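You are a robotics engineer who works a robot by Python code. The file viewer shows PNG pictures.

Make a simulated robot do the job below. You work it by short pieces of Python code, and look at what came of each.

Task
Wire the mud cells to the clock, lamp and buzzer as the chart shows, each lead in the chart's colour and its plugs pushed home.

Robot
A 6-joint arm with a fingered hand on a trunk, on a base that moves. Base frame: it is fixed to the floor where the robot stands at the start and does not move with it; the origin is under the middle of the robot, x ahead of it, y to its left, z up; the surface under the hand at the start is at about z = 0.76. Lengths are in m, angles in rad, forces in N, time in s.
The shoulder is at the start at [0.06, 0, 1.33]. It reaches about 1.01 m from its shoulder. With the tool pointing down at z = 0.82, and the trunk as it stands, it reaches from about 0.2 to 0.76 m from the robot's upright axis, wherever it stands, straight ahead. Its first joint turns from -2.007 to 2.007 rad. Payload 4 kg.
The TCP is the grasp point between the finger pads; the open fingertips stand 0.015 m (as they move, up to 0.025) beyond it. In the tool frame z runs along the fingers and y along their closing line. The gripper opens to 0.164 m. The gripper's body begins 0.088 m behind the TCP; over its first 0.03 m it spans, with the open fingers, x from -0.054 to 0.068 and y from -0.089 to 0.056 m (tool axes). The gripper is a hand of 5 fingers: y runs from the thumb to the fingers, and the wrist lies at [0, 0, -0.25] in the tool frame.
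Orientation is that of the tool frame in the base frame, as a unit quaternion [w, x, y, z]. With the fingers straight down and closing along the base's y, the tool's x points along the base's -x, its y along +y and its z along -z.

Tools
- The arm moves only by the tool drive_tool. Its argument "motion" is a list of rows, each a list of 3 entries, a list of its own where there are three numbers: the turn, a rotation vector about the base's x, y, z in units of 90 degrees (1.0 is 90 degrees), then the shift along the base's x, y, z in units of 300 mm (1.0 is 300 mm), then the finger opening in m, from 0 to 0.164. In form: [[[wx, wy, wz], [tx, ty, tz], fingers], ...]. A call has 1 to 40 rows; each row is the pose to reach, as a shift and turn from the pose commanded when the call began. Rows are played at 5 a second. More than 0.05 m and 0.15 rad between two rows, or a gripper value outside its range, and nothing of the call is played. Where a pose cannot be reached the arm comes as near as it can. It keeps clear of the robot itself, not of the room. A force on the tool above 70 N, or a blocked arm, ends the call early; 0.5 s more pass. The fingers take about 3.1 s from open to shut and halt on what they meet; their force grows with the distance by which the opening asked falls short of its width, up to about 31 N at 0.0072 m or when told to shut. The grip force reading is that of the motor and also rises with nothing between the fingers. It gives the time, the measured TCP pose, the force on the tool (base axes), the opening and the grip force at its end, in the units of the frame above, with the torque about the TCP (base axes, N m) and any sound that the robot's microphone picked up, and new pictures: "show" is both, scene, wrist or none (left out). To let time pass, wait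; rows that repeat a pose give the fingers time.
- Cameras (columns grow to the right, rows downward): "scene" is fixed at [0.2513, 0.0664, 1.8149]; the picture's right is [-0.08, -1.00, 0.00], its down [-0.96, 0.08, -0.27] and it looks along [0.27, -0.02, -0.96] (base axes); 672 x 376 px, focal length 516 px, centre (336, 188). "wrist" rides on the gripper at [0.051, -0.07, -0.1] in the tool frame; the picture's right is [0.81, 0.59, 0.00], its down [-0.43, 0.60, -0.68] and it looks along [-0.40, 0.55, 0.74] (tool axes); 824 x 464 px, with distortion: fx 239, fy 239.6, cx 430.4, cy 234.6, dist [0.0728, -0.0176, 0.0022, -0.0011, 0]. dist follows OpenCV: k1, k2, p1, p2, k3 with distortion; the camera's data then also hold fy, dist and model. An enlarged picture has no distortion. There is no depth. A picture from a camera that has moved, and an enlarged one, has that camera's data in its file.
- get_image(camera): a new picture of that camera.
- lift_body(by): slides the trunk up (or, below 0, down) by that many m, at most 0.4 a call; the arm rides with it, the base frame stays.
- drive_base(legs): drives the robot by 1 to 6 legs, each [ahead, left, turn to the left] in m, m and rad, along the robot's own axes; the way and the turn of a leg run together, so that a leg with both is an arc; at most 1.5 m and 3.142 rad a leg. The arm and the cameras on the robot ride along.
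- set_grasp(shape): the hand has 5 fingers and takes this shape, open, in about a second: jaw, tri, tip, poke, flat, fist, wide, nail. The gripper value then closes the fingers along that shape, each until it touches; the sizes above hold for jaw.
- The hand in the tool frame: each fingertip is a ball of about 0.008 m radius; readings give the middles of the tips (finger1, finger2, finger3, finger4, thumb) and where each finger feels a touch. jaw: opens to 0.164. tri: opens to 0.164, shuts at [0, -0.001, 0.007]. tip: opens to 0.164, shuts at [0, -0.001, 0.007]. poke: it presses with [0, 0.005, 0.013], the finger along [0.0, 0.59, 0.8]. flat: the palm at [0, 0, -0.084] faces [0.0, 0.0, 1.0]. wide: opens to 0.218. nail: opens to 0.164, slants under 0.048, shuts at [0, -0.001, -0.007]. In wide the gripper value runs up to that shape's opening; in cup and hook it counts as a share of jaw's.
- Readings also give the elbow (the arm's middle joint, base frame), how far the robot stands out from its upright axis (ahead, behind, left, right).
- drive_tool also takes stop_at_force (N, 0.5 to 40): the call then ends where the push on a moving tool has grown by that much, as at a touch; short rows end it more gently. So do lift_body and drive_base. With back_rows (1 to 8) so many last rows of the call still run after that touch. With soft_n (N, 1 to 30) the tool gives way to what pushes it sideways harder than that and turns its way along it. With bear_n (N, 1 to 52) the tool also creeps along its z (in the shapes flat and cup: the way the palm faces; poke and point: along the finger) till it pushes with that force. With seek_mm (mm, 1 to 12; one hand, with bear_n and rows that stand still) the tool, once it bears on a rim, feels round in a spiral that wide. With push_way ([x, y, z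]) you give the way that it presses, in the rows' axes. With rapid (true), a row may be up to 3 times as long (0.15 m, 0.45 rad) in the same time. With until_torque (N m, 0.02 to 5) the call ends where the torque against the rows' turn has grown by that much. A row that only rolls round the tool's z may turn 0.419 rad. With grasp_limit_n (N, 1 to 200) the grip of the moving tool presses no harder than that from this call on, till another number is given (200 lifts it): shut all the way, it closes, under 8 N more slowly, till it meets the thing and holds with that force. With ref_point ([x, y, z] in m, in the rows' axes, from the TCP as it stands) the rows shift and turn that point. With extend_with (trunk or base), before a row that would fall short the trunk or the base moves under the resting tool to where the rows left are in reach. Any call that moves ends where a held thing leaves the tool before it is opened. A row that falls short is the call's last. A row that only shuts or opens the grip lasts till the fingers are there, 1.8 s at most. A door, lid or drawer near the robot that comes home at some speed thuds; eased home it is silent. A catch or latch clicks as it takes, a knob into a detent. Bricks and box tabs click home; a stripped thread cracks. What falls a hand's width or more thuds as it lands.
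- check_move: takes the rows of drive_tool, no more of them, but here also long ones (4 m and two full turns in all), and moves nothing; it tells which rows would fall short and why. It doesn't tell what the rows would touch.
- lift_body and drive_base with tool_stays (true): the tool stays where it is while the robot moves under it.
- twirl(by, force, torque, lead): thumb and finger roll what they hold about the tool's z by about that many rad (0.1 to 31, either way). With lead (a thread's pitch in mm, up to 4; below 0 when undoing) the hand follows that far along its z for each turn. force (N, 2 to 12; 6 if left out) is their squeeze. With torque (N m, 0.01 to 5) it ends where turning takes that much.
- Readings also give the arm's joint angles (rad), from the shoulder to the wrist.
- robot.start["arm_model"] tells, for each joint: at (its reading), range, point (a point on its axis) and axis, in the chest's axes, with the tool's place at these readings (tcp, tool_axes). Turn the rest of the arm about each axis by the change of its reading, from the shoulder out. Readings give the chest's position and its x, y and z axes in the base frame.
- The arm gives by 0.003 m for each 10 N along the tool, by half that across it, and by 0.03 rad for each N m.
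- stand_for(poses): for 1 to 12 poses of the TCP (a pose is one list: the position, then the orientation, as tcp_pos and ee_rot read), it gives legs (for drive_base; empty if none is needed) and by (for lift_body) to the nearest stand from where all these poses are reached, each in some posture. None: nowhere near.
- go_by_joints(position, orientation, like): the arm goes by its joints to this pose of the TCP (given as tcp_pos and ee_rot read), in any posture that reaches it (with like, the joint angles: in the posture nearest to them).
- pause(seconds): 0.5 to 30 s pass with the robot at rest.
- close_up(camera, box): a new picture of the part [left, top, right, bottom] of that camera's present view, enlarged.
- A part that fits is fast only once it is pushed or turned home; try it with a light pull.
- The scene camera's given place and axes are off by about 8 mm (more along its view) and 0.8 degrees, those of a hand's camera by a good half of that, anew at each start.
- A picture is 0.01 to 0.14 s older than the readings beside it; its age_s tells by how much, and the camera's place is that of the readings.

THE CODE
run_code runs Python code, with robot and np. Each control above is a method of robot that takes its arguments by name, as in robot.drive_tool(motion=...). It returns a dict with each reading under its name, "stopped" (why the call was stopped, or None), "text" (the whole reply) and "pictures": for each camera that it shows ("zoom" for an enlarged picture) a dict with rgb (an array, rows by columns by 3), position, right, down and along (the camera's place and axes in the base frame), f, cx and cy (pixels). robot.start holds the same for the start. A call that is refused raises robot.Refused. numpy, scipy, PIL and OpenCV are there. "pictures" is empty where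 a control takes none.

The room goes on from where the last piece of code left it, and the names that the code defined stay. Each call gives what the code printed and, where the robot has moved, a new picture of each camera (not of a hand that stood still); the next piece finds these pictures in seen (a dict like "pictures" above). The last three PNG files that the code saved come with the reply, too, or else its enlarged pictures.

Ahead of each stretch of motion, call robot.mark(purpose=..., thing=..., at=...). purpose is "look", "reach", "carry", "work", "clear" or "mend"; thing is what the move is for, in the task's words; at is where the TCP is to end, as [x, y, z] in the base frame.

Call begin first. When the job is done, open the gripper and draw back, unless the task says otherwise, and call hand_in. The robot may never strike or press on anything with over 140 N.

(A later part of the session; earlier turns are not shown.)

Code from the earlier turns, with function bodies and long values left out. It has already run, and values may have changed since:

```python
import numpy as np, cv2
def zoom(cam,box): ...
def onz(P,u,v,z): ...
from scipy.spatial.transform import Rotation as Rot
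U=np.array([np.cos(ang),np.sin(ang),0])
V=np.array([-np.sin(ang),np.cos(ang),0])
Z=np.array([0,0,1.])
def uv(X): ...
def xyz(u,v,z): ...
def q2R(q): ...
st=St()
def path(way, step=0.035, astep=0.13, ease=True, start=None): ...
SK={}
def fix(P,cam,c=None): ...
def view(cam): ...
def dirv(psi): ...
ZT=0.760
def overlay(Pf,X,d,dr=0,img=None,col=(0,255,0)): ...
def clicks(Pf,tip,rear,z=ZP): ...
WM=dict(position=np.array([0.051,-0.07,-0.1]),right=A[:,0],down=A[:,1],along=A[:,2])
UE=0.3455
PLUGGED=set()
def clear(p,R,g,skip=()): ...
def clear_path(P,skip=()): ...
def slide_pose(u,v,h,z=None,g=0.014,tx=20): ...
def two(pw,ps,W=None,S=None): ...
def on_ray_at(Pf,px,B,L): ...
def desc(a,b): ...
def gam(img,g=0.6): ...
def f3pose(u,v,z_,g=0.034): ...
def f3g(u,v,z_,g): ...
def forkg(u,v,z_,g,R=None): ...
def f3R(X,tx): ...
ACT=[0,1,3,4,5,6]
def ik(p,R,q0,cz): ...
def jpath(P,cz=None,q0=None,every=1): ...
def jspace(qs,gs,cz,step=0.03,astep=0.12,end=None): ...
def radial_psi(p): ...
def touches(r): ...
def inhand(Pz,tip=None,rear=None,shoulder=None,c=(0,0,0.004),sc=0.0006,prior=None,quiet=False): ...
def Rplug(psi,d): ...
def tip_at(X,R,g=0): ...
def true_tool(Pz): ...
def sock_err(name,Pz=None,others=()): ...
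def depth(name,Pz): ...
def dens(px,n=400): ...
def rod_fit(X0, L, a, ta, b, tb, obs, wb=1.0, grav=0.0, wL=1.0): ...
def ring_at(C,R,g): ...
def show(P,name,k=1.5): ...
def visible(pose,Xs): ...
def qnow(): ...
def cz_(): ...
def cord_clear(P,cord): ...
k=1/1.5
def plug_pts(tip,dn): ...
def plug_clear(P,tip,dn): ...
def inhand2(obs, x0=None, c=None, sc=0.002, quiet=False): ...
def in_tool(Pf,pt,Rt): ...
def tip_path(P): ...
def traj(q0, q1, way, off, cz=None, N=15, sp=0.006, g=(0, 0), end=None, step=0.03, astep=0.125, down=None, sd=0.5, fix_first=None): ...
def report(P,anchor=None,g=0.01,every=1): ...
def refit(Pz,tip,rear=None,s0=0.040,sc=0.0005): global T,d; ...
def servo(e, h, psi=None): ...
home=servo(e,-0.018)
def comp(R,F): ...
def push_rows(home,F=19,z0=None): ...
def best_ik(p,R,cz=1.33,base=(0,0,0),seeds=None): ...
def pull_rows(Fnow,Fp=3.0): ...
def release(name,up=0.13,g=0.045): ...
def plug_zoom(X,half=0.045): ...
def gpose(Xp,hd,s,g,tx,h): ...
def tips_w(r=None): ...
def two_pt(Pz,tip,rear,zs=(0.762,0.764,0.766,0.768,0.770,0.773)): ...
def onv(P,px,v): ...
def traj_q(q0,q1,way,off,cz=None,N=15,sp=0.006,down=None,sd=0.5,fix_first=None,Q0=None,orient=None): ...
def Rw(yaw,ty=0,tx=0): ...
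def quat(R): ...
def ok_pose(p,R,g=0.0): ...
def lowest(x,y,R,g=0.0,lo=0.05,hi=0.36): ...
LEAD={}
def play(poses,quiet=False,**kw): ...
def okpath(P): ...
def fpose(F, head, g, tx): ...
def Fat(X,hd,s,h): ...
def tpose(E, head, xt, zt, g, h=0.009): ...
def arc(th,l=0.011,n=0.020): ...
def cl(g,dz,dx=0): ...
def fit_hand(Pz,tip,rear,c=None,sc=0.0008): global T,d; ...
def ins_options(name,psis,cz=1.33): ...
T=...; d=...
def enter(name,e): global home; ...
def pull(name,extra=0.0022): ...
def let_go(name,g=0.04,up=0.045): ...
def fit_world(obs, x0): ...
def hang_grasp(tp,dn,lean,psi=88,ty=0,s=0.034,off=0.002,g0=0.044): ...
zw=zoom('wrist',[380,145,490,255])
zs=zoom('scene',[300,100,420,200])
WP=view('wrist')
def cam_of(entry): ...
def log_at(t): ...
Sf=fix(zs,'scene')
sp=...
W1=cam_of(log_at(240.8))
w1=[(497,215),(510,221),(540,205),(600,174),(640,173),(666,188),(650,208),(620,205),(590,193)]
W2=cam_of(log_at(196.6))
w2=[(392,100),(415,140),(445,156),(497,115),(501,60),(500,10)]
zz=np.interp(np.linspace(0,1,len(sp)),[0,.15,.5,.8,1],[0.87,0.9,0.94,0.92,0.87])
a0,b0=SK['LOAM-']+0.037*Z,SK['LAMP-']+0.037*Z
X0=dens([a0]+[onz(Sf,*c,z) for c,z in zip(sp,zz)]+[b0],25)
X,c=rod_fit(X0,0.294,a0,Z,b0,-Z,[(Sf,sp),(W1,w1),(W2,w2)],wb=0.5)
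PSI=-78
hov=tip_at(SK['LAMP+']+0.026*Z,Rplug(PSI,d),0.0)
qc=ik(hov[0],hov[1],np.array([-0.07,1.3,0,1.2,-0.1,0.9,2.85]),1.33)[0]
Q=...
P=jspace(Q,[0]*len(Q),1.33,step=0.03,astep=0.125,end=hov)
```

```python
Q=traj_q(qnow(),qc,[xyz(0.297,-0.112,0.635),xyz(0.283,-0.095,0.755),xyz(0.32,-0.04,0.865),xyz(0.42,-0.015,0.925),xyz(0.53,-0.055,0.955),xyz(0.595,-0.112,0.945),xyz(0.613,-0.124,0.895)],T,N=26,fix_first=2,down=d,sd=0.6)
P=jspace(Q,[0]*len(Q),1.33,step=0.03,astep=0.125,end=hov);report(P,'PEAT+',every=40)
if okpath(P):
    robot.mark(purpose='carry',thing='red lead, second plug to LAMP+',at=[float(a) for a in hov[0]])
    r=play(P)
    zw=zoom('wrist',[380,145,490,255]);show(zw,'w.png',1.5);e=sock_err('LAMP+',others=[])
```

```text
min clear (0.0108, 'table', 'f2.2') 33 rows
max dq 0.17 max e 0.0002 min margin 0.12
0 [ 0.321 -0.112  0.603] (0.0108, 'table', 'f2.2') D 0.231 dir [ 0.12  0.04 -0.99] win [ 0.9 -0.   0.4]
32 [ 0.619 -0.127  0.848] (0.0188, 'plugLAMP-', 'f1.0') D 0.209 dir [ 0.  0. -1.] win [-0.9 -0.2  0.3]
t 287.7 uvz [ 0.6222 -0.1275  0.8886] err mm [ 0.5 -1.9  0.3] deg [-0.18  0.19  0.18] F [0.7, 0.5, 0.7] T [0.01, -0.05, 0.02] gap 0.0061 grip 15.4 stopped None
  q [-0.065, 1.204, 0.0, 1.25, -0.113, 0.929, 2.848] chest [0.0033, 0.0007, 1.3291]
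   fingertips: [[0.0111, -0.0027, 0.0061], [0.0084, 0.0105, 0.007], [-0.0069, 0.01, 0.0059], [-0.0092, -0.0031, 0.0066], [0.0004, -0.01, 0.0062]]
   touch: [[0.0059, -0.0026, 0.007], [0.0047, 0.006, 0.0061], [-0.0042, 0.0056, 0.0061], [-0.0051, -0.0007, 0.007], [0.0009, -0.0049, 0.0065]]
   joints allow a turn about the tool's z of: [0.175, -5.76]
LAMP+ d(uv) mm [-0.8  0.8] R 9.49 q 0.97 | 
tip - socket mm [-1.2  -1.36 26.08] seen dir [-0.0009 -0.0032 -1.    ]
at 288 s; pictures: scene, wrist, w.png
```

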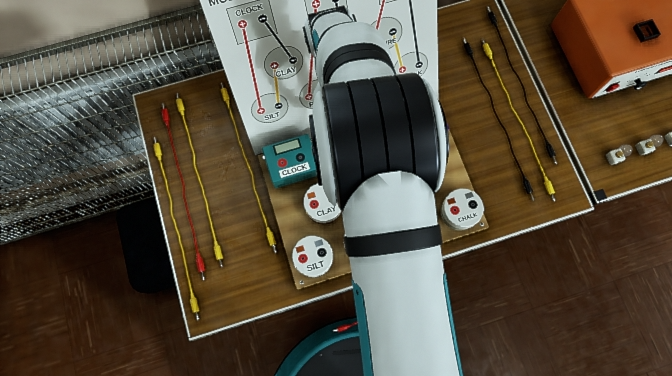

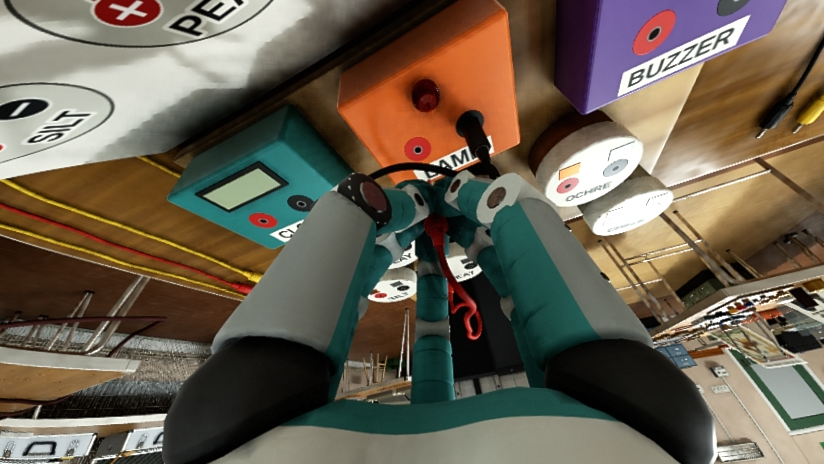

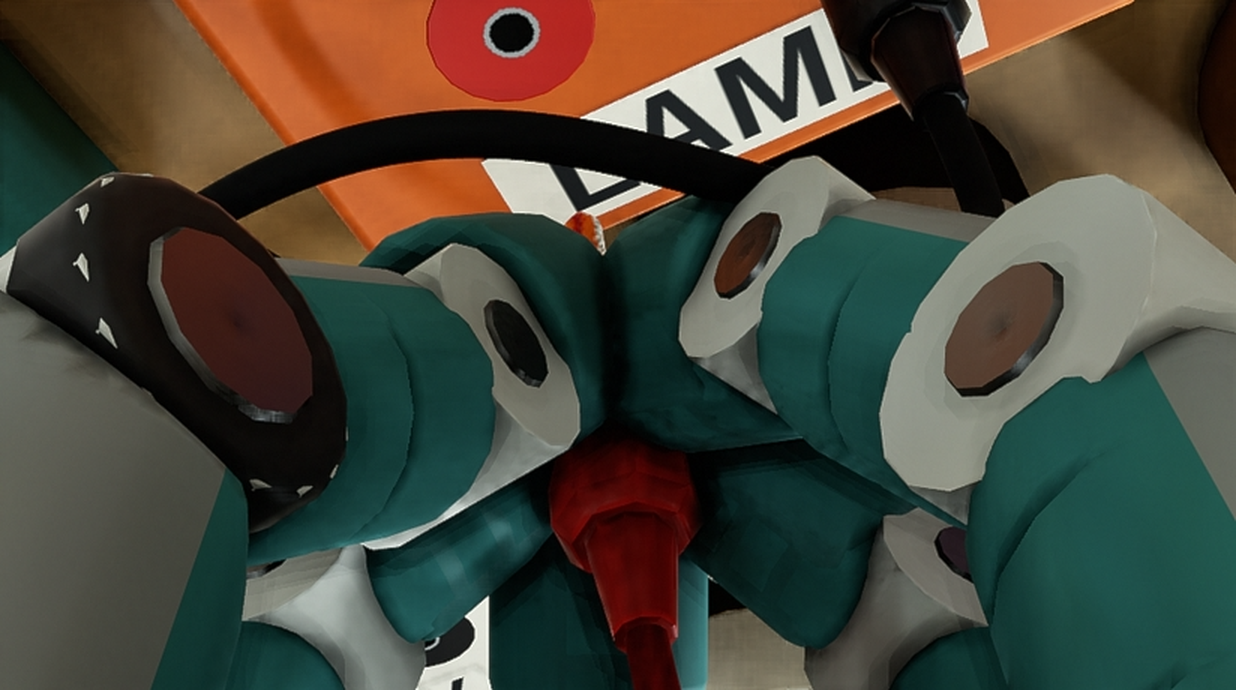

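```python
fit_hand(zw,(581*k,213*k),(646*k,631*k),sc=0.0005)
e=sock_err('LAMP+')
x=servo(e,0.007,PSI);print(np.degrees(Rot.from_matrix(x[1]@st.R.T).magnitude()))
P=path([x],step=0.012,astep=0.06)
if okpath(P):
    r=play(P)
    zw=zoom('wrist',[380,145,490,255]);show(zw,'w.png',1.5);e=sock_err('LAMP+')
```

```text
T [ 0.0011 -0.0038  0.0393] d [-0.005 -0.15   0.989] tilt 8.6 sd [0.0003 0.0003 0.0006 0.0072 0.0089] cost 2.1
 s of fingers [0.033, 0.0341, 0.0351, 0.0324, 0.0318] world dir [-0.11 -0.02 -0.99]
LAMP+ d(uv) mm [-0.8  0.8] R 9.49 q 0.97 | 
tip - socket mm [-4.04 -3.17 27.22] seen dir [-0.0981 -0.0394 -0.9944]
5.953142632575505
t 288.6 uvz [ 0.6214 -0.1266  0.8687] err mm [-0.6 -2.9  0.2] deg [-0.48  0.41  0.14] F [1.5, 0.3, 0.8] T [-0.02, -0.02, 0.03] gap 0.0061 grip 14.7 stopped None
  q [-0.058, 1.19, 0.0, 1.332, -0.098, 0.764, 2.836] chest [0.0031, 0.0006, 1.3291]
   fingertips: [[0.0111, -0.0027, 0.0061], [0.0084, 0.0105, 0.007], [-0.0069, 0.01, 0.0059], [-0.0092, -0.0031, 0.0066], [0.0004, -0.01, 0.0062]]
   touch: [[0.006, -0.0019, 0.0066], [0.0053, 0.0054, 0.0056], [-0.0033, 0.006, 0.0062], [-0.0049, -0.0004, 0.0071], [0.0012, -0.0045, 0.0076]]
   joints allow a turn about the tool's z of: [0.175, -5.76]

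tip - socket mm [0.13 0.77 7.02] by others 0 dir [-0.0067 -0.0069 -1.    ]
at 289 s; pictures: scene, wrist, w.png
```

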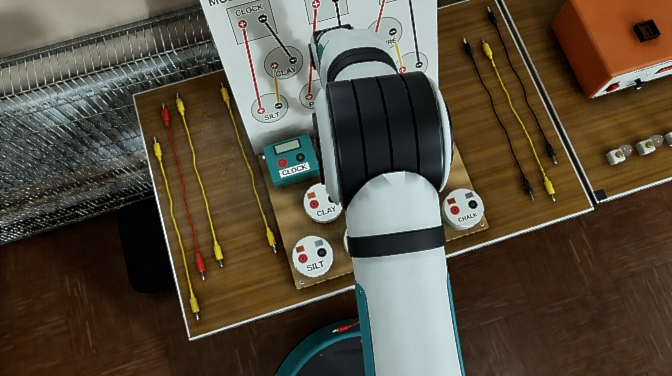

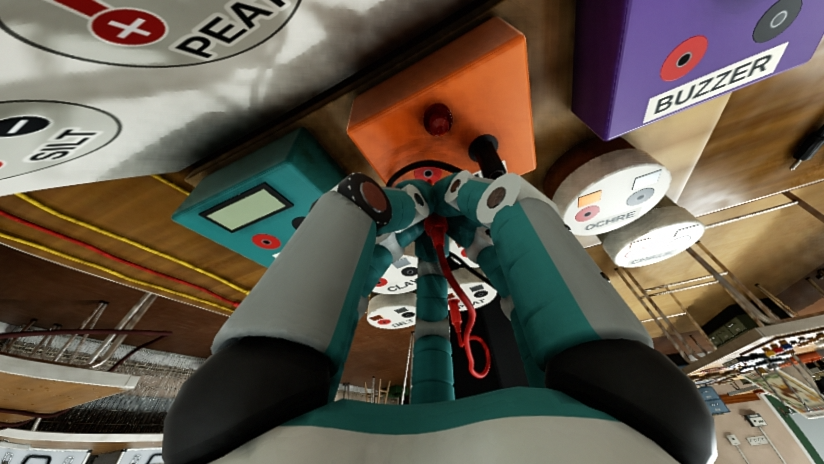

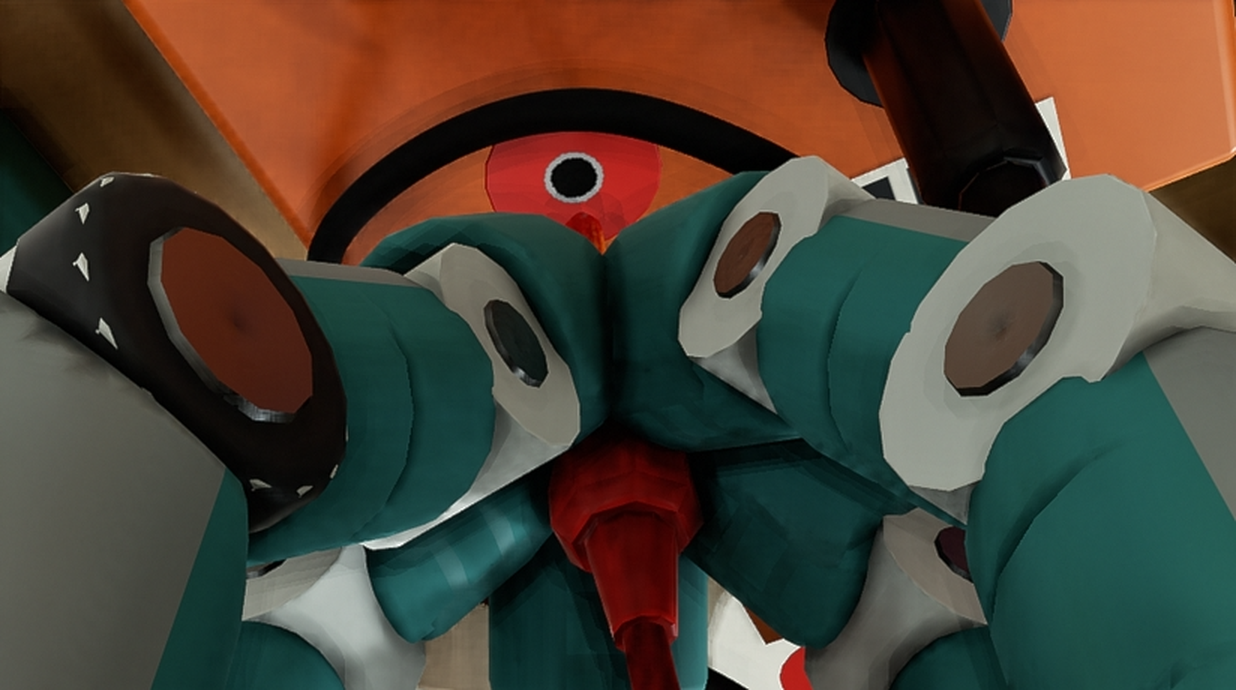

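```python
def click_err(Pz,name,px):
    S_=onz(fix(Pz,'wrist'),*px,SK[name][2]);pt,Rt=true_tool(Pz);e=pt+Rt@T-S_;print('tip - socket mm',(e*1e3).round(2),'socket vs map',((S_-SK[name])*1e3).round(1));return e
refit(zw,(584*k,213*k),(646*k,631*k),s0=0.033);e=click_err(zw,'LAMP+',(574*k,177*k))
r,left=enter('LAMP+',e)
zw=zoom('wrist',[380,145,490,255]);show(zw,'a.png',1.5);depth('LAMP+',zw)
if left<0.012 and abs(r['force'][0])+abs(r['force'][1])<4:
    r=play(push_rows(home,20),stop_at_force=24,grasp_limit_n=22)
    zw=zoom('wrist',[380,145,490,255]);show(zw,'w.png',1.5);depth('LAMP+',zw)
    if 'snap' in r['text']: r=pull('LAMP+',0.0015)
```

```text
T [ 0.0014 -0.0036  0.0393] d [-0.002 -0.147  0.989] tilt 8.4 moved mm [0.3 0.2 0. ] cost 0.1
tip - socket mm [ 0.38 -0.43  6.95] socket vs map [-0.2  0.8  0. ]
t 290.6 uvz [ 0.6228 -0.1248  0.8508] err mm [ 0.6 -1.4  1.3] deg [-0.48  0.41  0.14] F [0.4, 0.1, 3.1] T [-0.03, -0.02, 0.03] gap 0.0061 grip 15.0 stopped None
  q [-0.058, 1.234, 0.0, 1.302, -0.098, 0.752, 2.838] chest [0.0029, 0.0006, 1.3291]
   fingertips: [[0.0111, -0.0027, 0.0061], [0.0084, 0.0105, 0.007], [-0.0069, 0.01, 0.0059], [-0.0092, -0.0031, 0.0066], [0.0004, -0.01, 0.0062]]
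   touch: [[0.0069, -0.0019, 0.0074], [0.0054, 0.0058, 0.0061], [-0.0039, 0.006, 0.0065], [-0.0047, -0.0006, 0.0069], [0.0012, -0.0051, 0.0069]]
   joints allow a turn about the tool's z of: [0.175, -5.76]
left to home mm 6.0
tip - socket (model) mm [  1.    0.1 -11.1]
t 292.1 uvz [ 0.6221 -0.1257  0.8437] err mm [ 0.5 -2.2  6.1] deg [-0.54  0.31  0.15] F [-0.2, -0.3, 15.4] T [-0.03, 0.03, 0.04] gap 0.0064 grip 21.8 stopped None
  q [-0.059, 1.257, 0.0, 1.281, -0.099, 0.749, 2.84] chest [0.0019, 0.002, 1.3292]
   fingertips: [[0.0104, -0.0031, 0.0061], [0.0075, 0.0108, 0.0078], [-0.0069, 0.01, 0.0059], [-0.0092, -0.0031, 0.0066], [-0.0006, -0.0086, 0.0055]]
   touch: [[0.0057, -0.001, 0.0055], [0.0047, 0.0068, 0.0059], [-0.0045, 0.0075, 0.0057], [-0.005, -0.0013, 0.0067], [-0.0008, -0.0042, 0.0064]]
   joints allow a turn about the tool's z of: [0.175, -5.76]
   heard: snap
tip - socket (model) mm [ -0.4   1.2 -18.3]
t 293.0 uvz [ 0.6217 -0.1256  0.8441] err mm [-0.2 -2.3 -0.4] deg [-0.48  0.41  0.14] F [3.0, -1.0, -2.0] T [-0.01, -0.08, 0.0] gap 0.0064 grip 21.8 stopped None
  q [-0.058, 1.248, 0.0, 1.293, -0.099, 0.745, 2.838] chest [0.0028, 0.0028, 1.3286]
   fingertips: [[0.0104, -0.0031, 0.0061], [0.0062, 0.0103, 0.0064], [-0.0062, 0.0091, 0.0062], [-0.0092, -0.0031, 0.0066], [-0.0006, -0.0086, 0.0055]]
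   touch: [[0.0066, -0.0013, 0.0056], [0.0048, 0.0055, 0.0063], [-0.004, 0.0068, 0.0061], [-0.0057, -0.0017, 0.0061], [0.0004, -0.0044, 0.0061]]
   joints allow a turn about the tool's z of: [0.175, -5.76]
tip - socket (model) mm [ -0.8   1.2 -17.6]
at 293 s; pictures: scene, wrist, a.png, w.png
```

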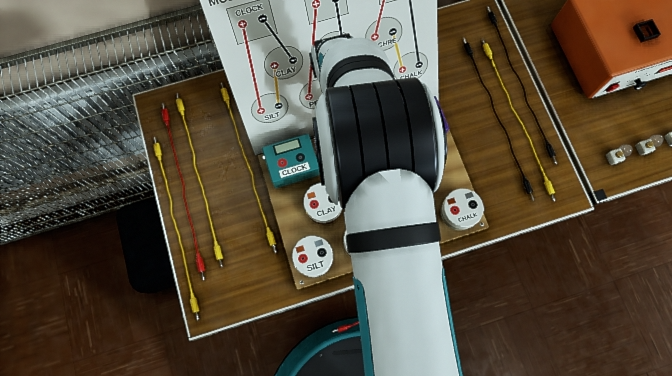

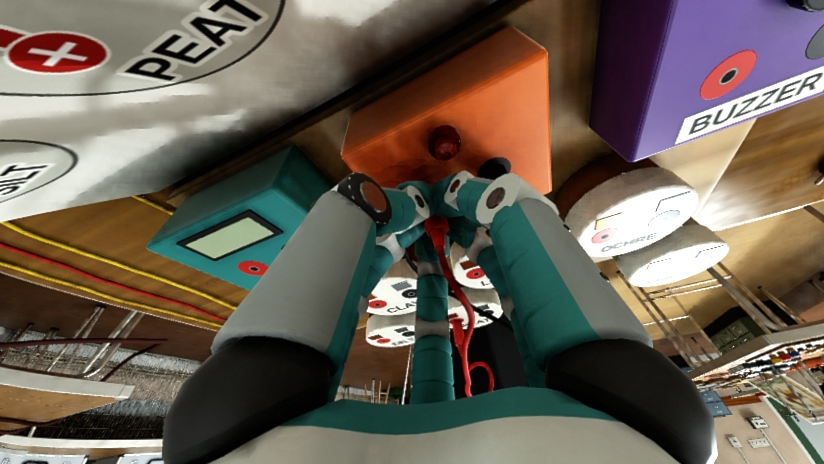

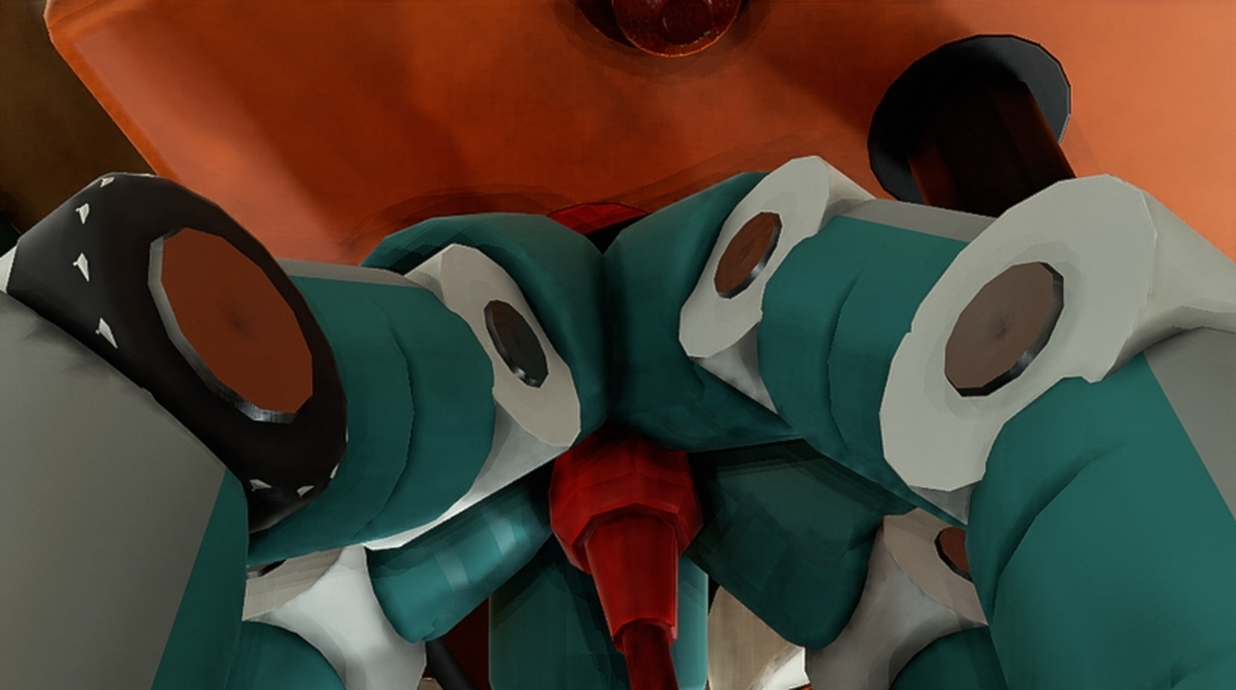

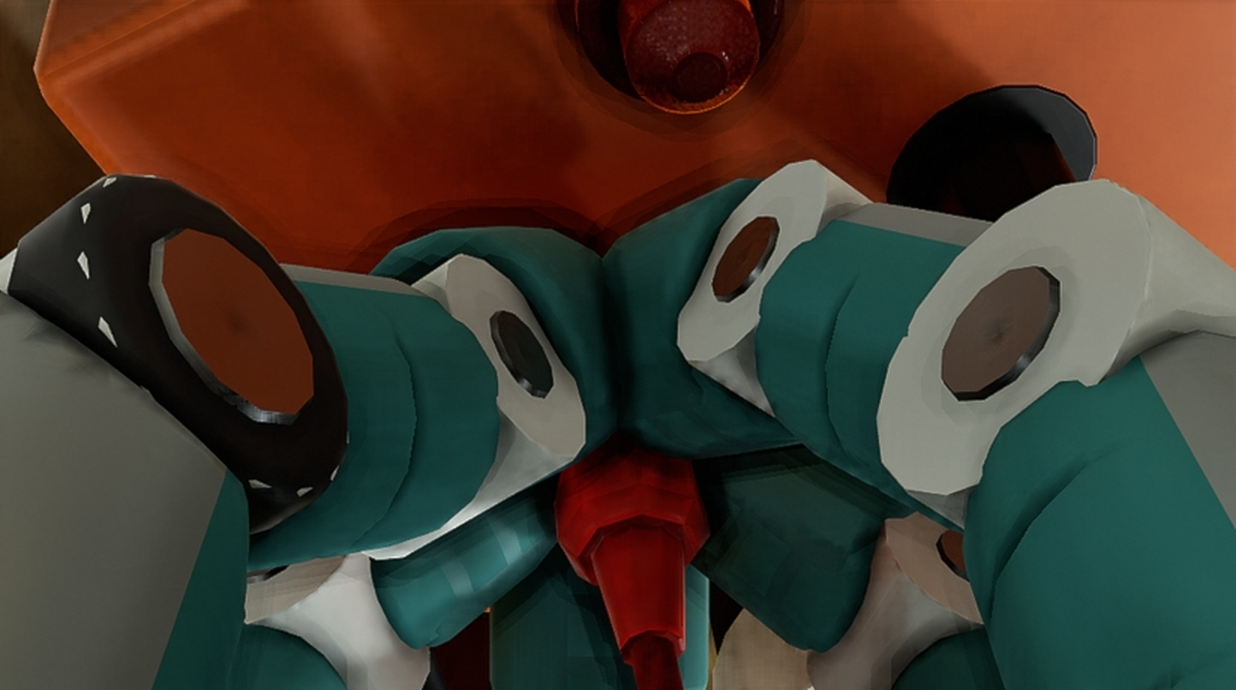

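```python
p,R=st.p.copy(),st.R.copy();PLUGGED.add('LAMP+')
P=[(p,R,0.022),(p+0.008*Z,R,0.028),(p+0.022*Z,R,0.036),(p+0.045*Z,R,0.04),(p+0.075*Z,R,0.04),(p+0.105*Z,R,0.04),(p+0.135*Z-0.005*U,R,0.04),(p+0.15*Z-0.01*U,R,0.04)]
robot.mark(purpose='clear',thing='plug in LAMP+',at=[float(a) for a in P[-1][0]])
r=play(P)
for n_ in ('K2','Y4','K3','R1','Y1','Y2','Y3'):
    Xp,hd=LEAD[n_];hd%=360
    for cz in (1.33,1.2,1.44):
        a=fpose(Fat(Xp,hd,0.060,0.01),hd,0.03,24);b=tpose(xyz(UE,uv(Xp)[1],ZT),180,0.021,0.009,0.029)
        print(n_,cz,best_ik(*a[:2],cz=cz,seeds=[[0,1.4,0,1.3,0,0.9,0]]),best_ik(*b[:2],cz=cz,seeds=[[0,1.4,0,1.3,0,0.5,0]]))
```

```text
t 296.0 uvz [ 0.6109 -0.1244  0.995 ] err mm [-1.2 -1.3  0.5] deg [-0.38  0.35  0.14] F [-0.1, -0.2, -0.6] T [-0.04, 0.0, 0.01] gap 0.0409 grip 0.1 stopped None
  q [-0.056, 0.895, 0.0, 1.52, -0.087, 0.871, 2.819] chest [0.0026, 0.0014, 1.3286]
   fingertips: [[0.0272, -0.0084, 0.0077], [0.0156, 0.0224, 0.0063], [-0.0156, 0.0224, 0.0061], [-0.0267, -0.0087, 0.0067], [0.0001, -0.0287, 0.0066]]
   joints allow a turn about the tool's z of: [0.175, -5.76]
K2 1.33 (np.float64(0.0), np.float64(-0.28), [0.53, 1.65, 0.0, 0.7, -0.3, 1.14, -0.56]) (np.float64(0.0), np.float64(-1.03), [0.78, 1.3, 0.0, 1.46, -0.0, 0.38, -1.0])
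K2 1.2 (np.float64(0.0), np.float64(-0.28), [0.53, 1.28, 0.0, 1.06, -0.3, 1.14, -0.56]) (np.float64(0.0), np.float64(-0.88), [0.78, 0.98, 0.0, 1.68, -0.0, 0.48, -1.0])
K2 1.44 (np.float64(0.037), np.float64(-0.19), [0.53, 2.02, 0.0, 0.23, -0.28, 1.22, -0.59]) (np.float64(0.0), np.float64(-1.03), [0.78, 1.61, 0.0, 1.15, -0.0, 0.38, -1.0])
Y4 1.33 (np.float64(0.0), np.float64(-0.16), [0.58, 1.77, 0.0, 0.44, -0.31, 1.25, -0.64]) (np.float64(0.0), np.float64(-0.95), [0.81, 1.35, 0.0, 1.32, -0.0, 0.47, -1.04])
Y4 1.2 (np.float64(0.0), np.float64(-0.23), [0.58, 1.34, 0.0, 0.94, -0.32, 1.19, -0.62]) (np.float64(0.0), np.float64(-0.86), [0.81, 1.03, 0.0, 1.55, -0.0, 0.56, -1.04])
Y4 1.44 (np.float64(0.052), np.float64(-0.21), [0.58, 1.99, 0.0, 0.26, -0.3, 1.21, -0.64]) (np.float64(0.0), np.float64(-0.93), [0.81, 1.68, 0.0, 0.98, -0.0, 0.49, -1.04])
K3 1.33 (np.float64(0.073), np.float64(-0.03), [0.54, 1.84, 0.0, 0.23, -0.26, 1.38, -0.65]) (np.float64(0.0), np.float64(-0.86), [0.84, 1.41, 0.0, 1.17, -0.0, 0.56, -1.07])
K3 1.2 (np.float64(0.029), np.float64(0.06), [0.54, 1.61, 0.0, 0.37, -0.27, 1.48, -0.67]) (np.float64(0.0), np.float64(-0.78), [0.84, 1.09, 0.0, 1.42, -0.0, 0.63, -1.07])
K3 1.44 (np.float64(0.12), np.float64(-0.08), [0.54, 2.02, 0.0, 0.11, -0.25, 1.33, -0.64]) (np.float64(0.0), np.float64(-0.74), [0.84, 1.76, 0.0, 0.77, -0.0, 0.61, -1.07])
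R1 1.33 (np.float64(0.0), np.float64(-0.5), [-0.64, 1.43, 0.0, 1.19, 0.23, 0.92, 0.28]) (np.float64(0.0), np.float64(-0.6), [-0.93, 1.18, 0.0, 1.97, -0.17, -0.0, 0.88])
R1 1.2 (np.float64(0.0), np.float64(-0.43), [-0.64, 1.1, 0.0, 1.45, 0.22, 0.98, 0.3]) (np.float64(0.0), np.float64(-0.37), [-0.93, 0.8, 0.0, 2.19, 0.01, 0.15, 0.7])
R1 1.44 (np.float64(0.0), np.float64(-0.45), [-0.64, 1.78, 0.0, 0.79, 0.22, 0.97, 0.3]) (np.float64(0.0), np.float64(-0.88), [-0.93, 1.49, 0.0, 1.69, -0.03, -0.04, 0.73])
Y1 1.33 (np.float64(0.0), np.float64(-0.65), [-0.75, 1.34, 0.0, 1.42, 0.32, 0.77, 0.29]) (np.float64(0.0), np.float64(-0.65), [-0.99, 1.18, 0.0, 1.91, 0.02, 0.04, 0.74])
Y1 1.2 (np.float64(0.0), np.float64(-0.56), [-0.75, 1.01, 0.0, 1.66, 0.29, 0.85, 0.32]) (np.float64(0.0), np.float64(-0.43), [-0.99, 0.81, 0.0, 2.14, 0.0, 0.19, 0.76])
Y1 1.44 (np.float64(0.0), np.float64(-0.64), [-0.75, 1.66, 0.0, 1.09, 0.31, 0.78, 0.29]) (np.float64(0.0), np.float64(-0.93), [-0.99, 1.49, 0.0, 1.64, 0.04, 0.01, 0.72])
Y2 1.33 (np.float64(0.0), np.float64(-0.49), [-0.58, 1.42, 0.0, 1.2, 0.18, 0.92, 0.22]) (np.float64(0.0), np.float64(-0.53), [-0.84, 1.17, 0.0, 2.03, -0.01, -0.06, 0.63])
Y2 1.2 (np.float64(0.0), np.float64(-0.42), [-0.58, 1.1, 0.0, 1.46, 0.18, 0.99, 0.24]) (np.float64(0.0), np.float64(-0.3), [-0.84, 0.78, 0.0, 2.27, 0.01, 0.1, 0.61])
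Y2 1.44 (np.float64(0.0), np.float64(-0.44), [-0.58, 1.77, 0.0, 0.8, 0.18, 0.97, 0.23]) (np.float64(0.0), np.float64(-0.81), [-0.84, 1.49, 0.0, 1.76, -0.01, -0.1, 0.63])
Y3 1.33 (np.float64(0.0), np.float64(-0.57), [-0.4, 1.37, 0.0, 1.35, 0.09, 0.84, 0.09]) (np.float64(0.0), np.float64(-0.41), [-0.54, 1.18, 0.0, 2.15, -0.0, -0.19, 0.32])
Y3 1.2 (np.float64(0.0), np.float64(-0.49), [-0.4, 1.04, 0.0, 1.59, 0.09, 0.93, 0.1]) (np.float64(0.0), np.float64(-0.17), [-0.54, 0.76, 0.0, 2.4, -0.02, -0.01, 0.34])
Y3 1.44 (np.float64(0.0), np.float64(-0.55), [-0.4, 1.69, 0.0, 1.0, 0.09, 0.86, 0.1]) (np.float64(0.0), np.float64(-0.7), [-0.54, 1.5, 0.0, 1.87, -0.0, -0.22, 0.32])
at 296 s; pictures: scene, wrist
```

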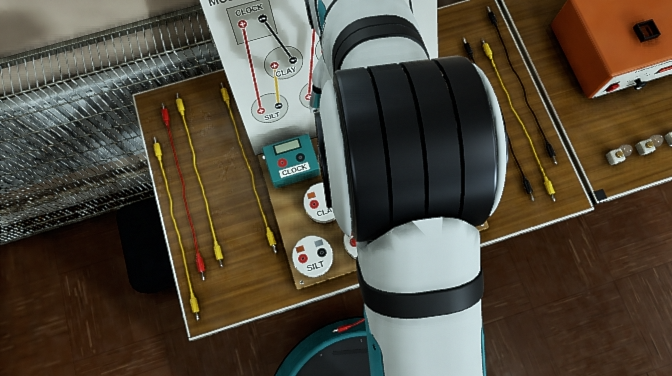

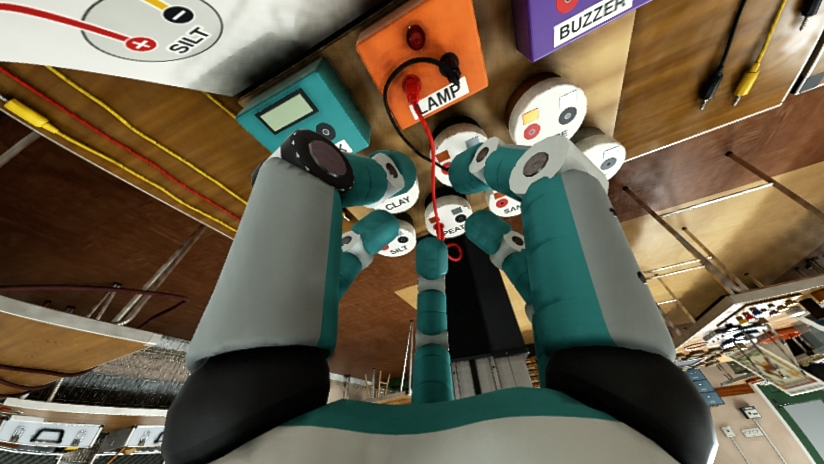

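```python
zp=plug_zoom(xyz(0.425,-0.47,0.766),0.05);Xp,hd=LEAD['K2'];o=overlay(fix(zp,'scene'),Xp,dirv(hd));show(np.clip((o/255.)**0.7*255,0,255).astype('uint8'),'a.png',2)
```

```text
at 296 s; pictures: a.png
```

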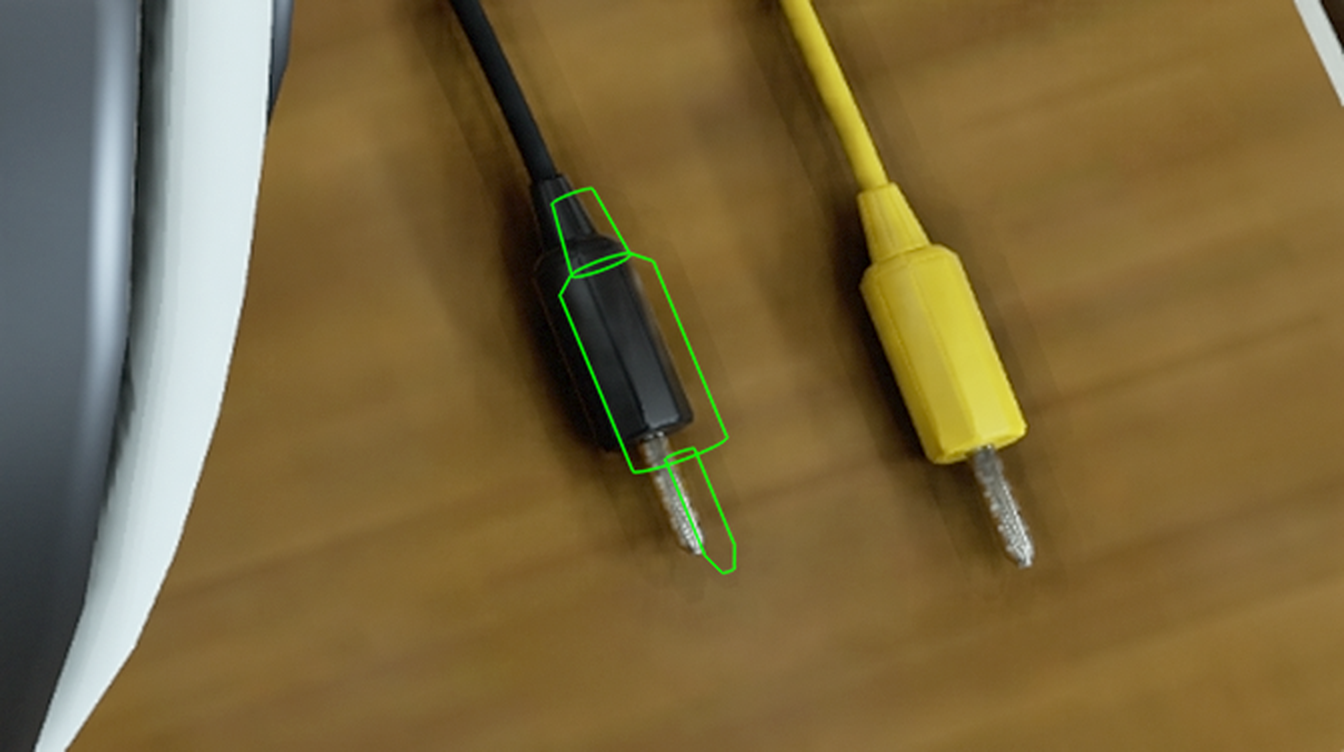

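```python
import inspect
print(st.p,st.g,qnow())
r=robot.get_image(camera='scene'); 
from PIL import Image
Image.fromarray(r['pictures']['scene']['rgb']).resize((1344,752),Image.LANCZOS).save('scene_now.png')
```

```text
[0.6244 0.017  0.9945] 0.04 [-0.056  0.895  0.     1.52  -0.087  0.871  2.819]
at 296 s; pictures: scene_now.png
```

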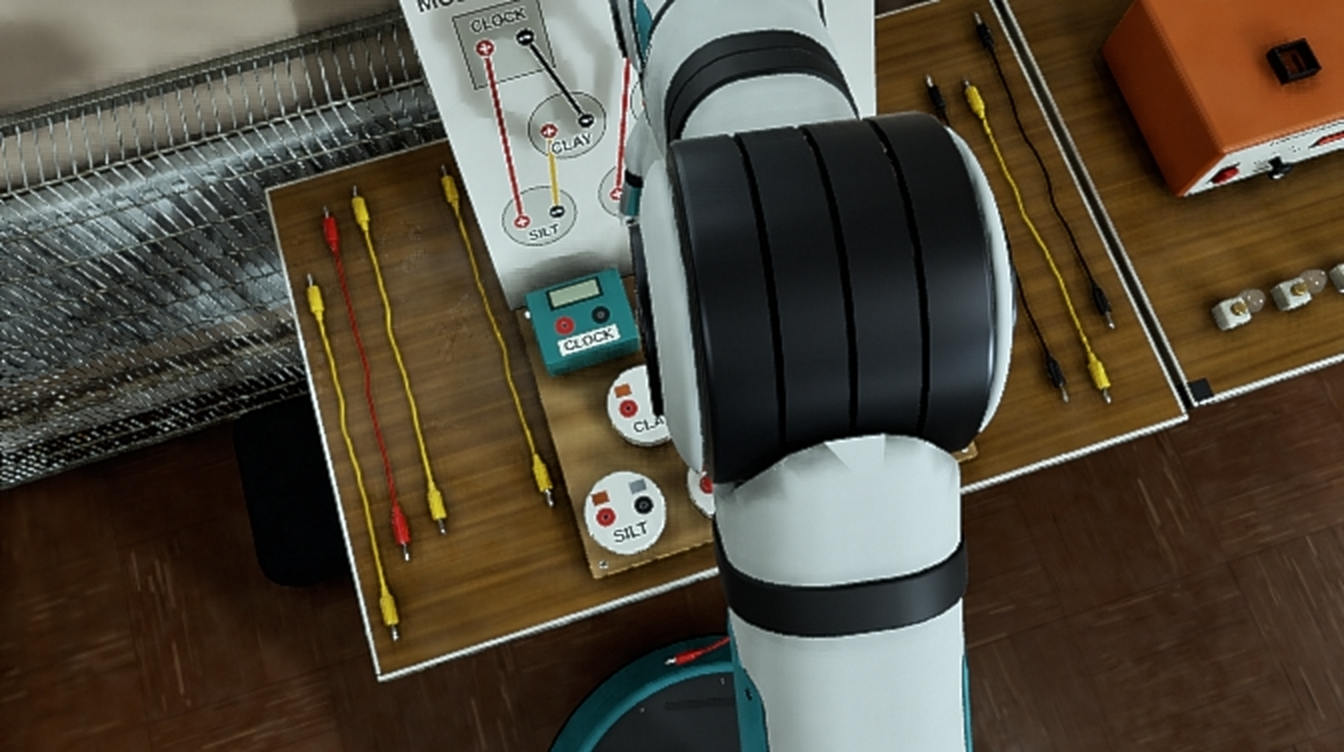

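```python
Xp,hd=clicks(fix(zp,'scene'),(348.5,276),(275,90),z=ZT+0.006)
print(LEAD['K2'][0].round(4),uv(LEAD['K2'][0]),LEAD['K2'][1])
img=overlay(fix(zp,'scene'),Xp,dirv(hd));show(img,'o.png',1.5)
hov=fpose(Fat(Xp,hd,0.060,0.03),hd,0.032,24)
b=best_ik(hov[0],hov[1],seeds=[[0.53,1.65,0,0.7,-0.3,1.14,-0.56]]);print(b,uv(hov[0]))
print(best_ik(hov[0],hov[1]))
```

```text
tip [ 0.4012 -0.4633  0.766 ] heading 177.9 len 0.0545
[ 0.4919 -0.3654  0.766 ] [ 0.3975 -0.4663  0.766 ] 178.9399070419855
(np.float64(0.0), np.float64(-0.28), [0.52, 1.58, 0.0, 0.76, -0.3, 1.14, -0.54]) [ 0.4461 -0.465   0.8038]
(np.float64(0.0), np.float64(-0.28), [0.52, 1.58, 0.0, 0.76, -0.3, 1.14, -0.54])
at 296 s; pictures: o.png
```

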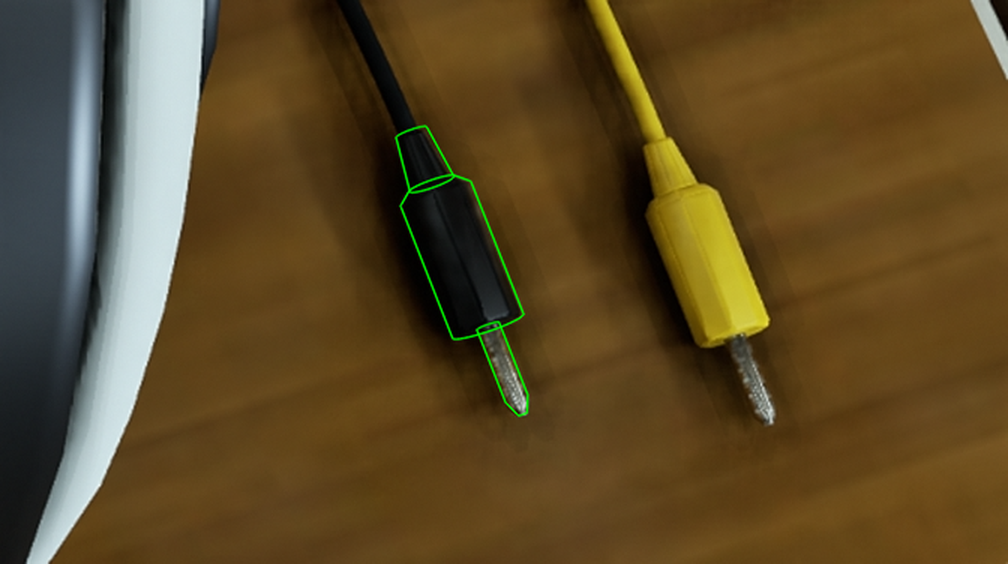

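```python
qh=np.array(b[2]);qh=ik(hov[0],hov[1],qh,1.33)[0]
Q=traj_q(qnow(),qh,[xyz(0.56,-0.25,0.99),xyz(0.48,-0.42,0.93),xyz(0.448,-0.463,0.85)],np.zeros(3),N=14)
P=jspace(Q,np.linspace(0.04,0.032,len(Q)),1.33,step=0.04,astep=0.135,end=hov)
clear_path(P);jpath(P,every=3);print([uv(x[0]).round(3).tolist() for x in P][::3]);print(okpath(P))
```

```text
min clearance (0.0205, 'table', 'f2.0', 22) of 23 rows
0 [-0.04  0.91  1.5  -0.09  0.89  2.74] dq 0.07 e 0.0000 margin 0.26 elbow [ 0.36 -0.07  1.51] wrist [ 0.65 -0.12  1.24]
3 [ 0.06  0.95  1.44 -0.13  1.    2.27] dq 0.16 e 0.0000 margin 0.42 elbow [ 0.36 -0.1   1.5 ] wrist [ 0.65 -0.19  1.23]
6 [ 0.16  1.01  1.36 -0.16  1.08  1.8 ] dq 0.16 e 0.0000 margin 0.33 elbow [ 0.35 -0.14  1.49] wrist [ 0.64 -0.25  1.22]
9 [ 0.27  1.08  1.27 -0.2   1.15  1.31] dq 0.16 e 0.0000 margin 0.27 elbow [ 0.35 -0.17  1.46] wrist [ 0.62 -0.32  1.21]
12 [ 0.37  1.17  1.16 -0.24  1.19  0.83] dq 0.16 e 0.0000 margin 0.23 elbow [ 0.34 -0.21  1.43] wrist [ 0.6  -0.39  1.18]
15 [ 0.45  1.28  1.04 -0.27  1.2   0.37] dq 0.15 e 0.0000 margin 0.21 elbow [ 0.33 -0.23  1.39] wrist [ 0.58 -0.44  1.15]
18 [ 0.51  1.42  0.92 -0.29  1.18 -0.07] dq 0.14 e 0.0000 margin 0.23 elbow [ 0.32 -0.25  1.35] wrist [ 0.56 -0.47  1.1 ]
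21 [ 0.52  1.55  0.79 -0.3   1.14 -0.47] dq 0.13 e 0.0000 margin 0.27 elbow [ 0.32 -0.25  1.3 ] wrist [ 0.55 -0.47  1.04]
22 [ 0.52  1.58  0.77 -0.3   1.14 -0.54] dq 0.07 e 0.0001 margin 0.28 elbow [ 0.32 -0.25  1.29] wrist [ 0.55 -0.47  1.03]
max dq 0.16 max e 0.0001 min margin 0.21
[[0.608, -0.134, 0.994], [0.584, -0.197, 0.993], [0.558, -0.259, 0.988], [0.529, -0.324, 0.975], [0.5, -0.384, 0.952], [0.475, -0.429, 0.92], [0.452, -0.458, 0.869], [0.446, -0.465, 0.813]]
True
at 296 s; pictures: scene, wrist
```

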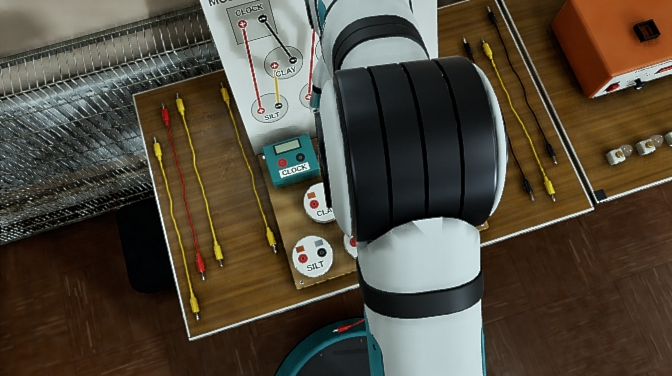

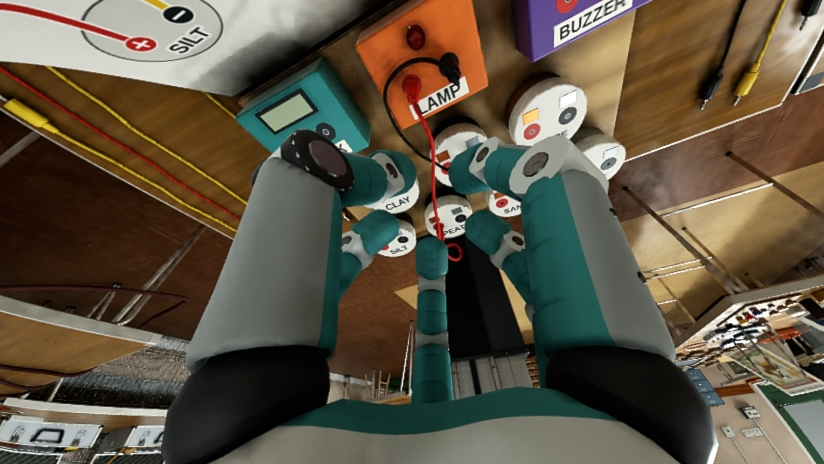

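```python
robot.mark(purpose='reach',thing='black lead for CLAY- to CLOCK-',at=[float(a) for a in hov[0]])
r=play(P)
zw=zoom('wrist',[340,110,520,270]);Wf=fix(zw,'wrist');show(overlay(Wf,Xp,dirv(hd)),'o.png',1.0);print(zw['rgb'].shape,tips_w())
```

```text
t 301.6 uvz [ 0.4456 -0.4661  0.8037] err mm [-0.2 -1.2 -0.1] deg [ 0.54 -0.1  -0.16] F [0.0, -0.4, 0.5] T [-0.01, 0.02, -0.03] gap 0.0322 grip 0.1 stopped None
  q [0.529, 1.569, 0.0, 0.782, -0.291, 1.131, -0.545] chest [0.0034, -0.0024, 1.3304]
   fingertips: [[0.0225, -0.0069, 0.0049], [0.0141, 0.0188, 0.0065], [-0.0135, 0.0189, 0.0057], [-0.023, -0.0076, 0.0054], [-0.0005, -0.0245, 0.0063]]
   joints allow a turn about the tool's z of: [3.491, -2.443]
(460, 824, 3) [[ 0.4382 -0.4433  0.8022]
 [ 0.4607 -0.4525  0.7903]
 [ 0.46   -0.4801  0.7907]
 [ 0.4355 -0.4887  0.8016]
 [ 0.4206 -0.4657  0.8078]]
at 302 s; pictures: scene, wrist, o.png
```

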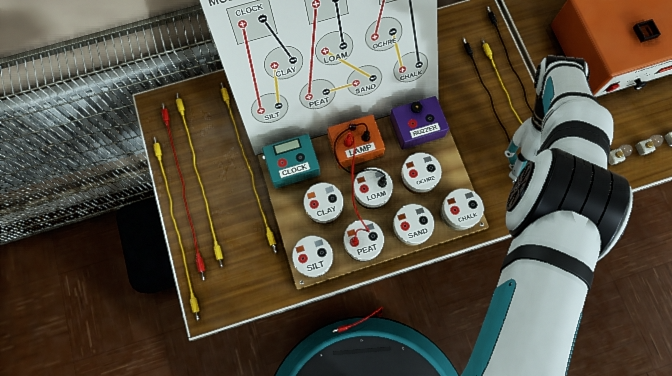

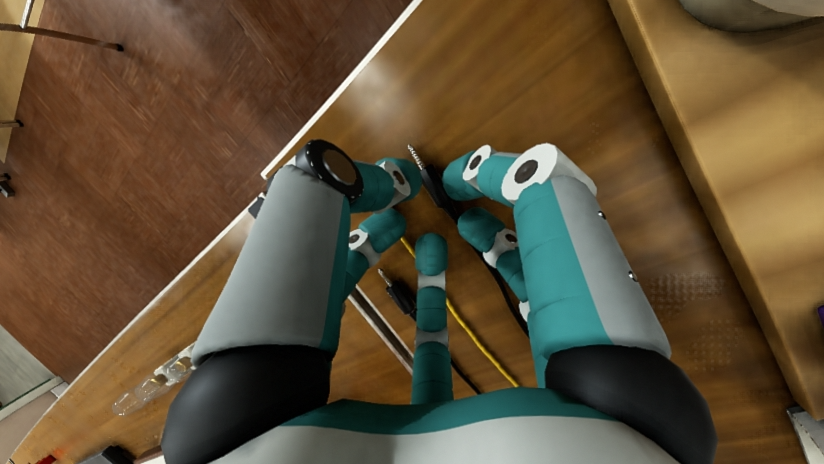

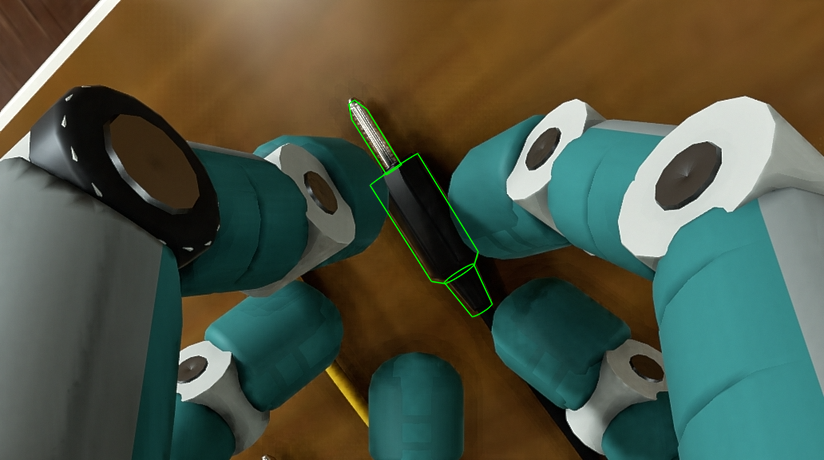

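```python
st.p=st.p+np.array([-0.0004,-0.0013,0])
Xp=Xp+0.0004*V
def slide_rows(Xp,hd,vE,S0=0.030,step=0.014):
    low=[fpose(Fat(Xp,hd,0.060,h),hd,g,tx) for h,g,tx in ((0.023,0.032,24),(0.014,0.030,24),(0.010,0.028,25),(0.0092,0.020,25))]
    F0=Fat(Xp,hd,0.060,0.0092);F1=xyz(UE+0.052-S0,vE,ZT+0.0092);Fm=F0+0.4*np.linalg.norm(F1-F0)*dirv(hd)
    return low+path([fpose(Fm,hd,0.020,25),fpose(F1,180,0.020,25)],step=step,start=low[-1])
vE=-0.4618
P=slide_rows(Xp,hd,vE);jpath(P,every=0);print(okpath(P))
robot.mark(purpose='work',thing='black lead, slide its plug to the table edge',at=[float(a) for a in P[-1][0]])
r=play(P,stop_at_force=12);print(tips_w())
zw=zoom('wrist',[340,110,520,270]);Wf=fix(zw,'wrist');Xe=xyz(UE-0.030,vE,ZT+0.006);show(overlay(Wf,Xe,dirv(180)),'o.png',1.0)
```

```text
max dq 0.10 max e 0.0001 min margin 0.20
True
t 306.9 uvz [ 0.3568 -0.4632  0.7817] err mm [ 0.  -1.5  0.5] deg [ 0.35 -0.31 -0.29] F [0.2, 0.3, 0.1] T [0.01, 0.01, 0.02] gap 0.0189 grip 0.0 stopped None
  q [0.616, 1.454, 0.0, 1.129, -0.401, 0.899, -0.532] chest [0.003, -0.0026, 1.3304]
   fingertips: [[0.0163, -0.0052, 0.0065], [0.0102, 0.0147, 0.0076], [-0.0097, 0.0135, 0.0079], [-0.0177, -0.0047, 0.0072], [0.0007, -0.0177, 0.006]]
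   joints allow a turn about the tool's z of: [3.491, -2.443]
[[ 0.3494 -0.4469  0.778 ]
 [ 0.367  -0.453   0.7687]
 [ 0.3657 -0.4729  0.7688]
 [ 0.3494 -0.4809  0.777 ]
 [ 0.3382 -0.4624  0.7836]]
at 307 s; pictures: scene, wrist, o.png
```

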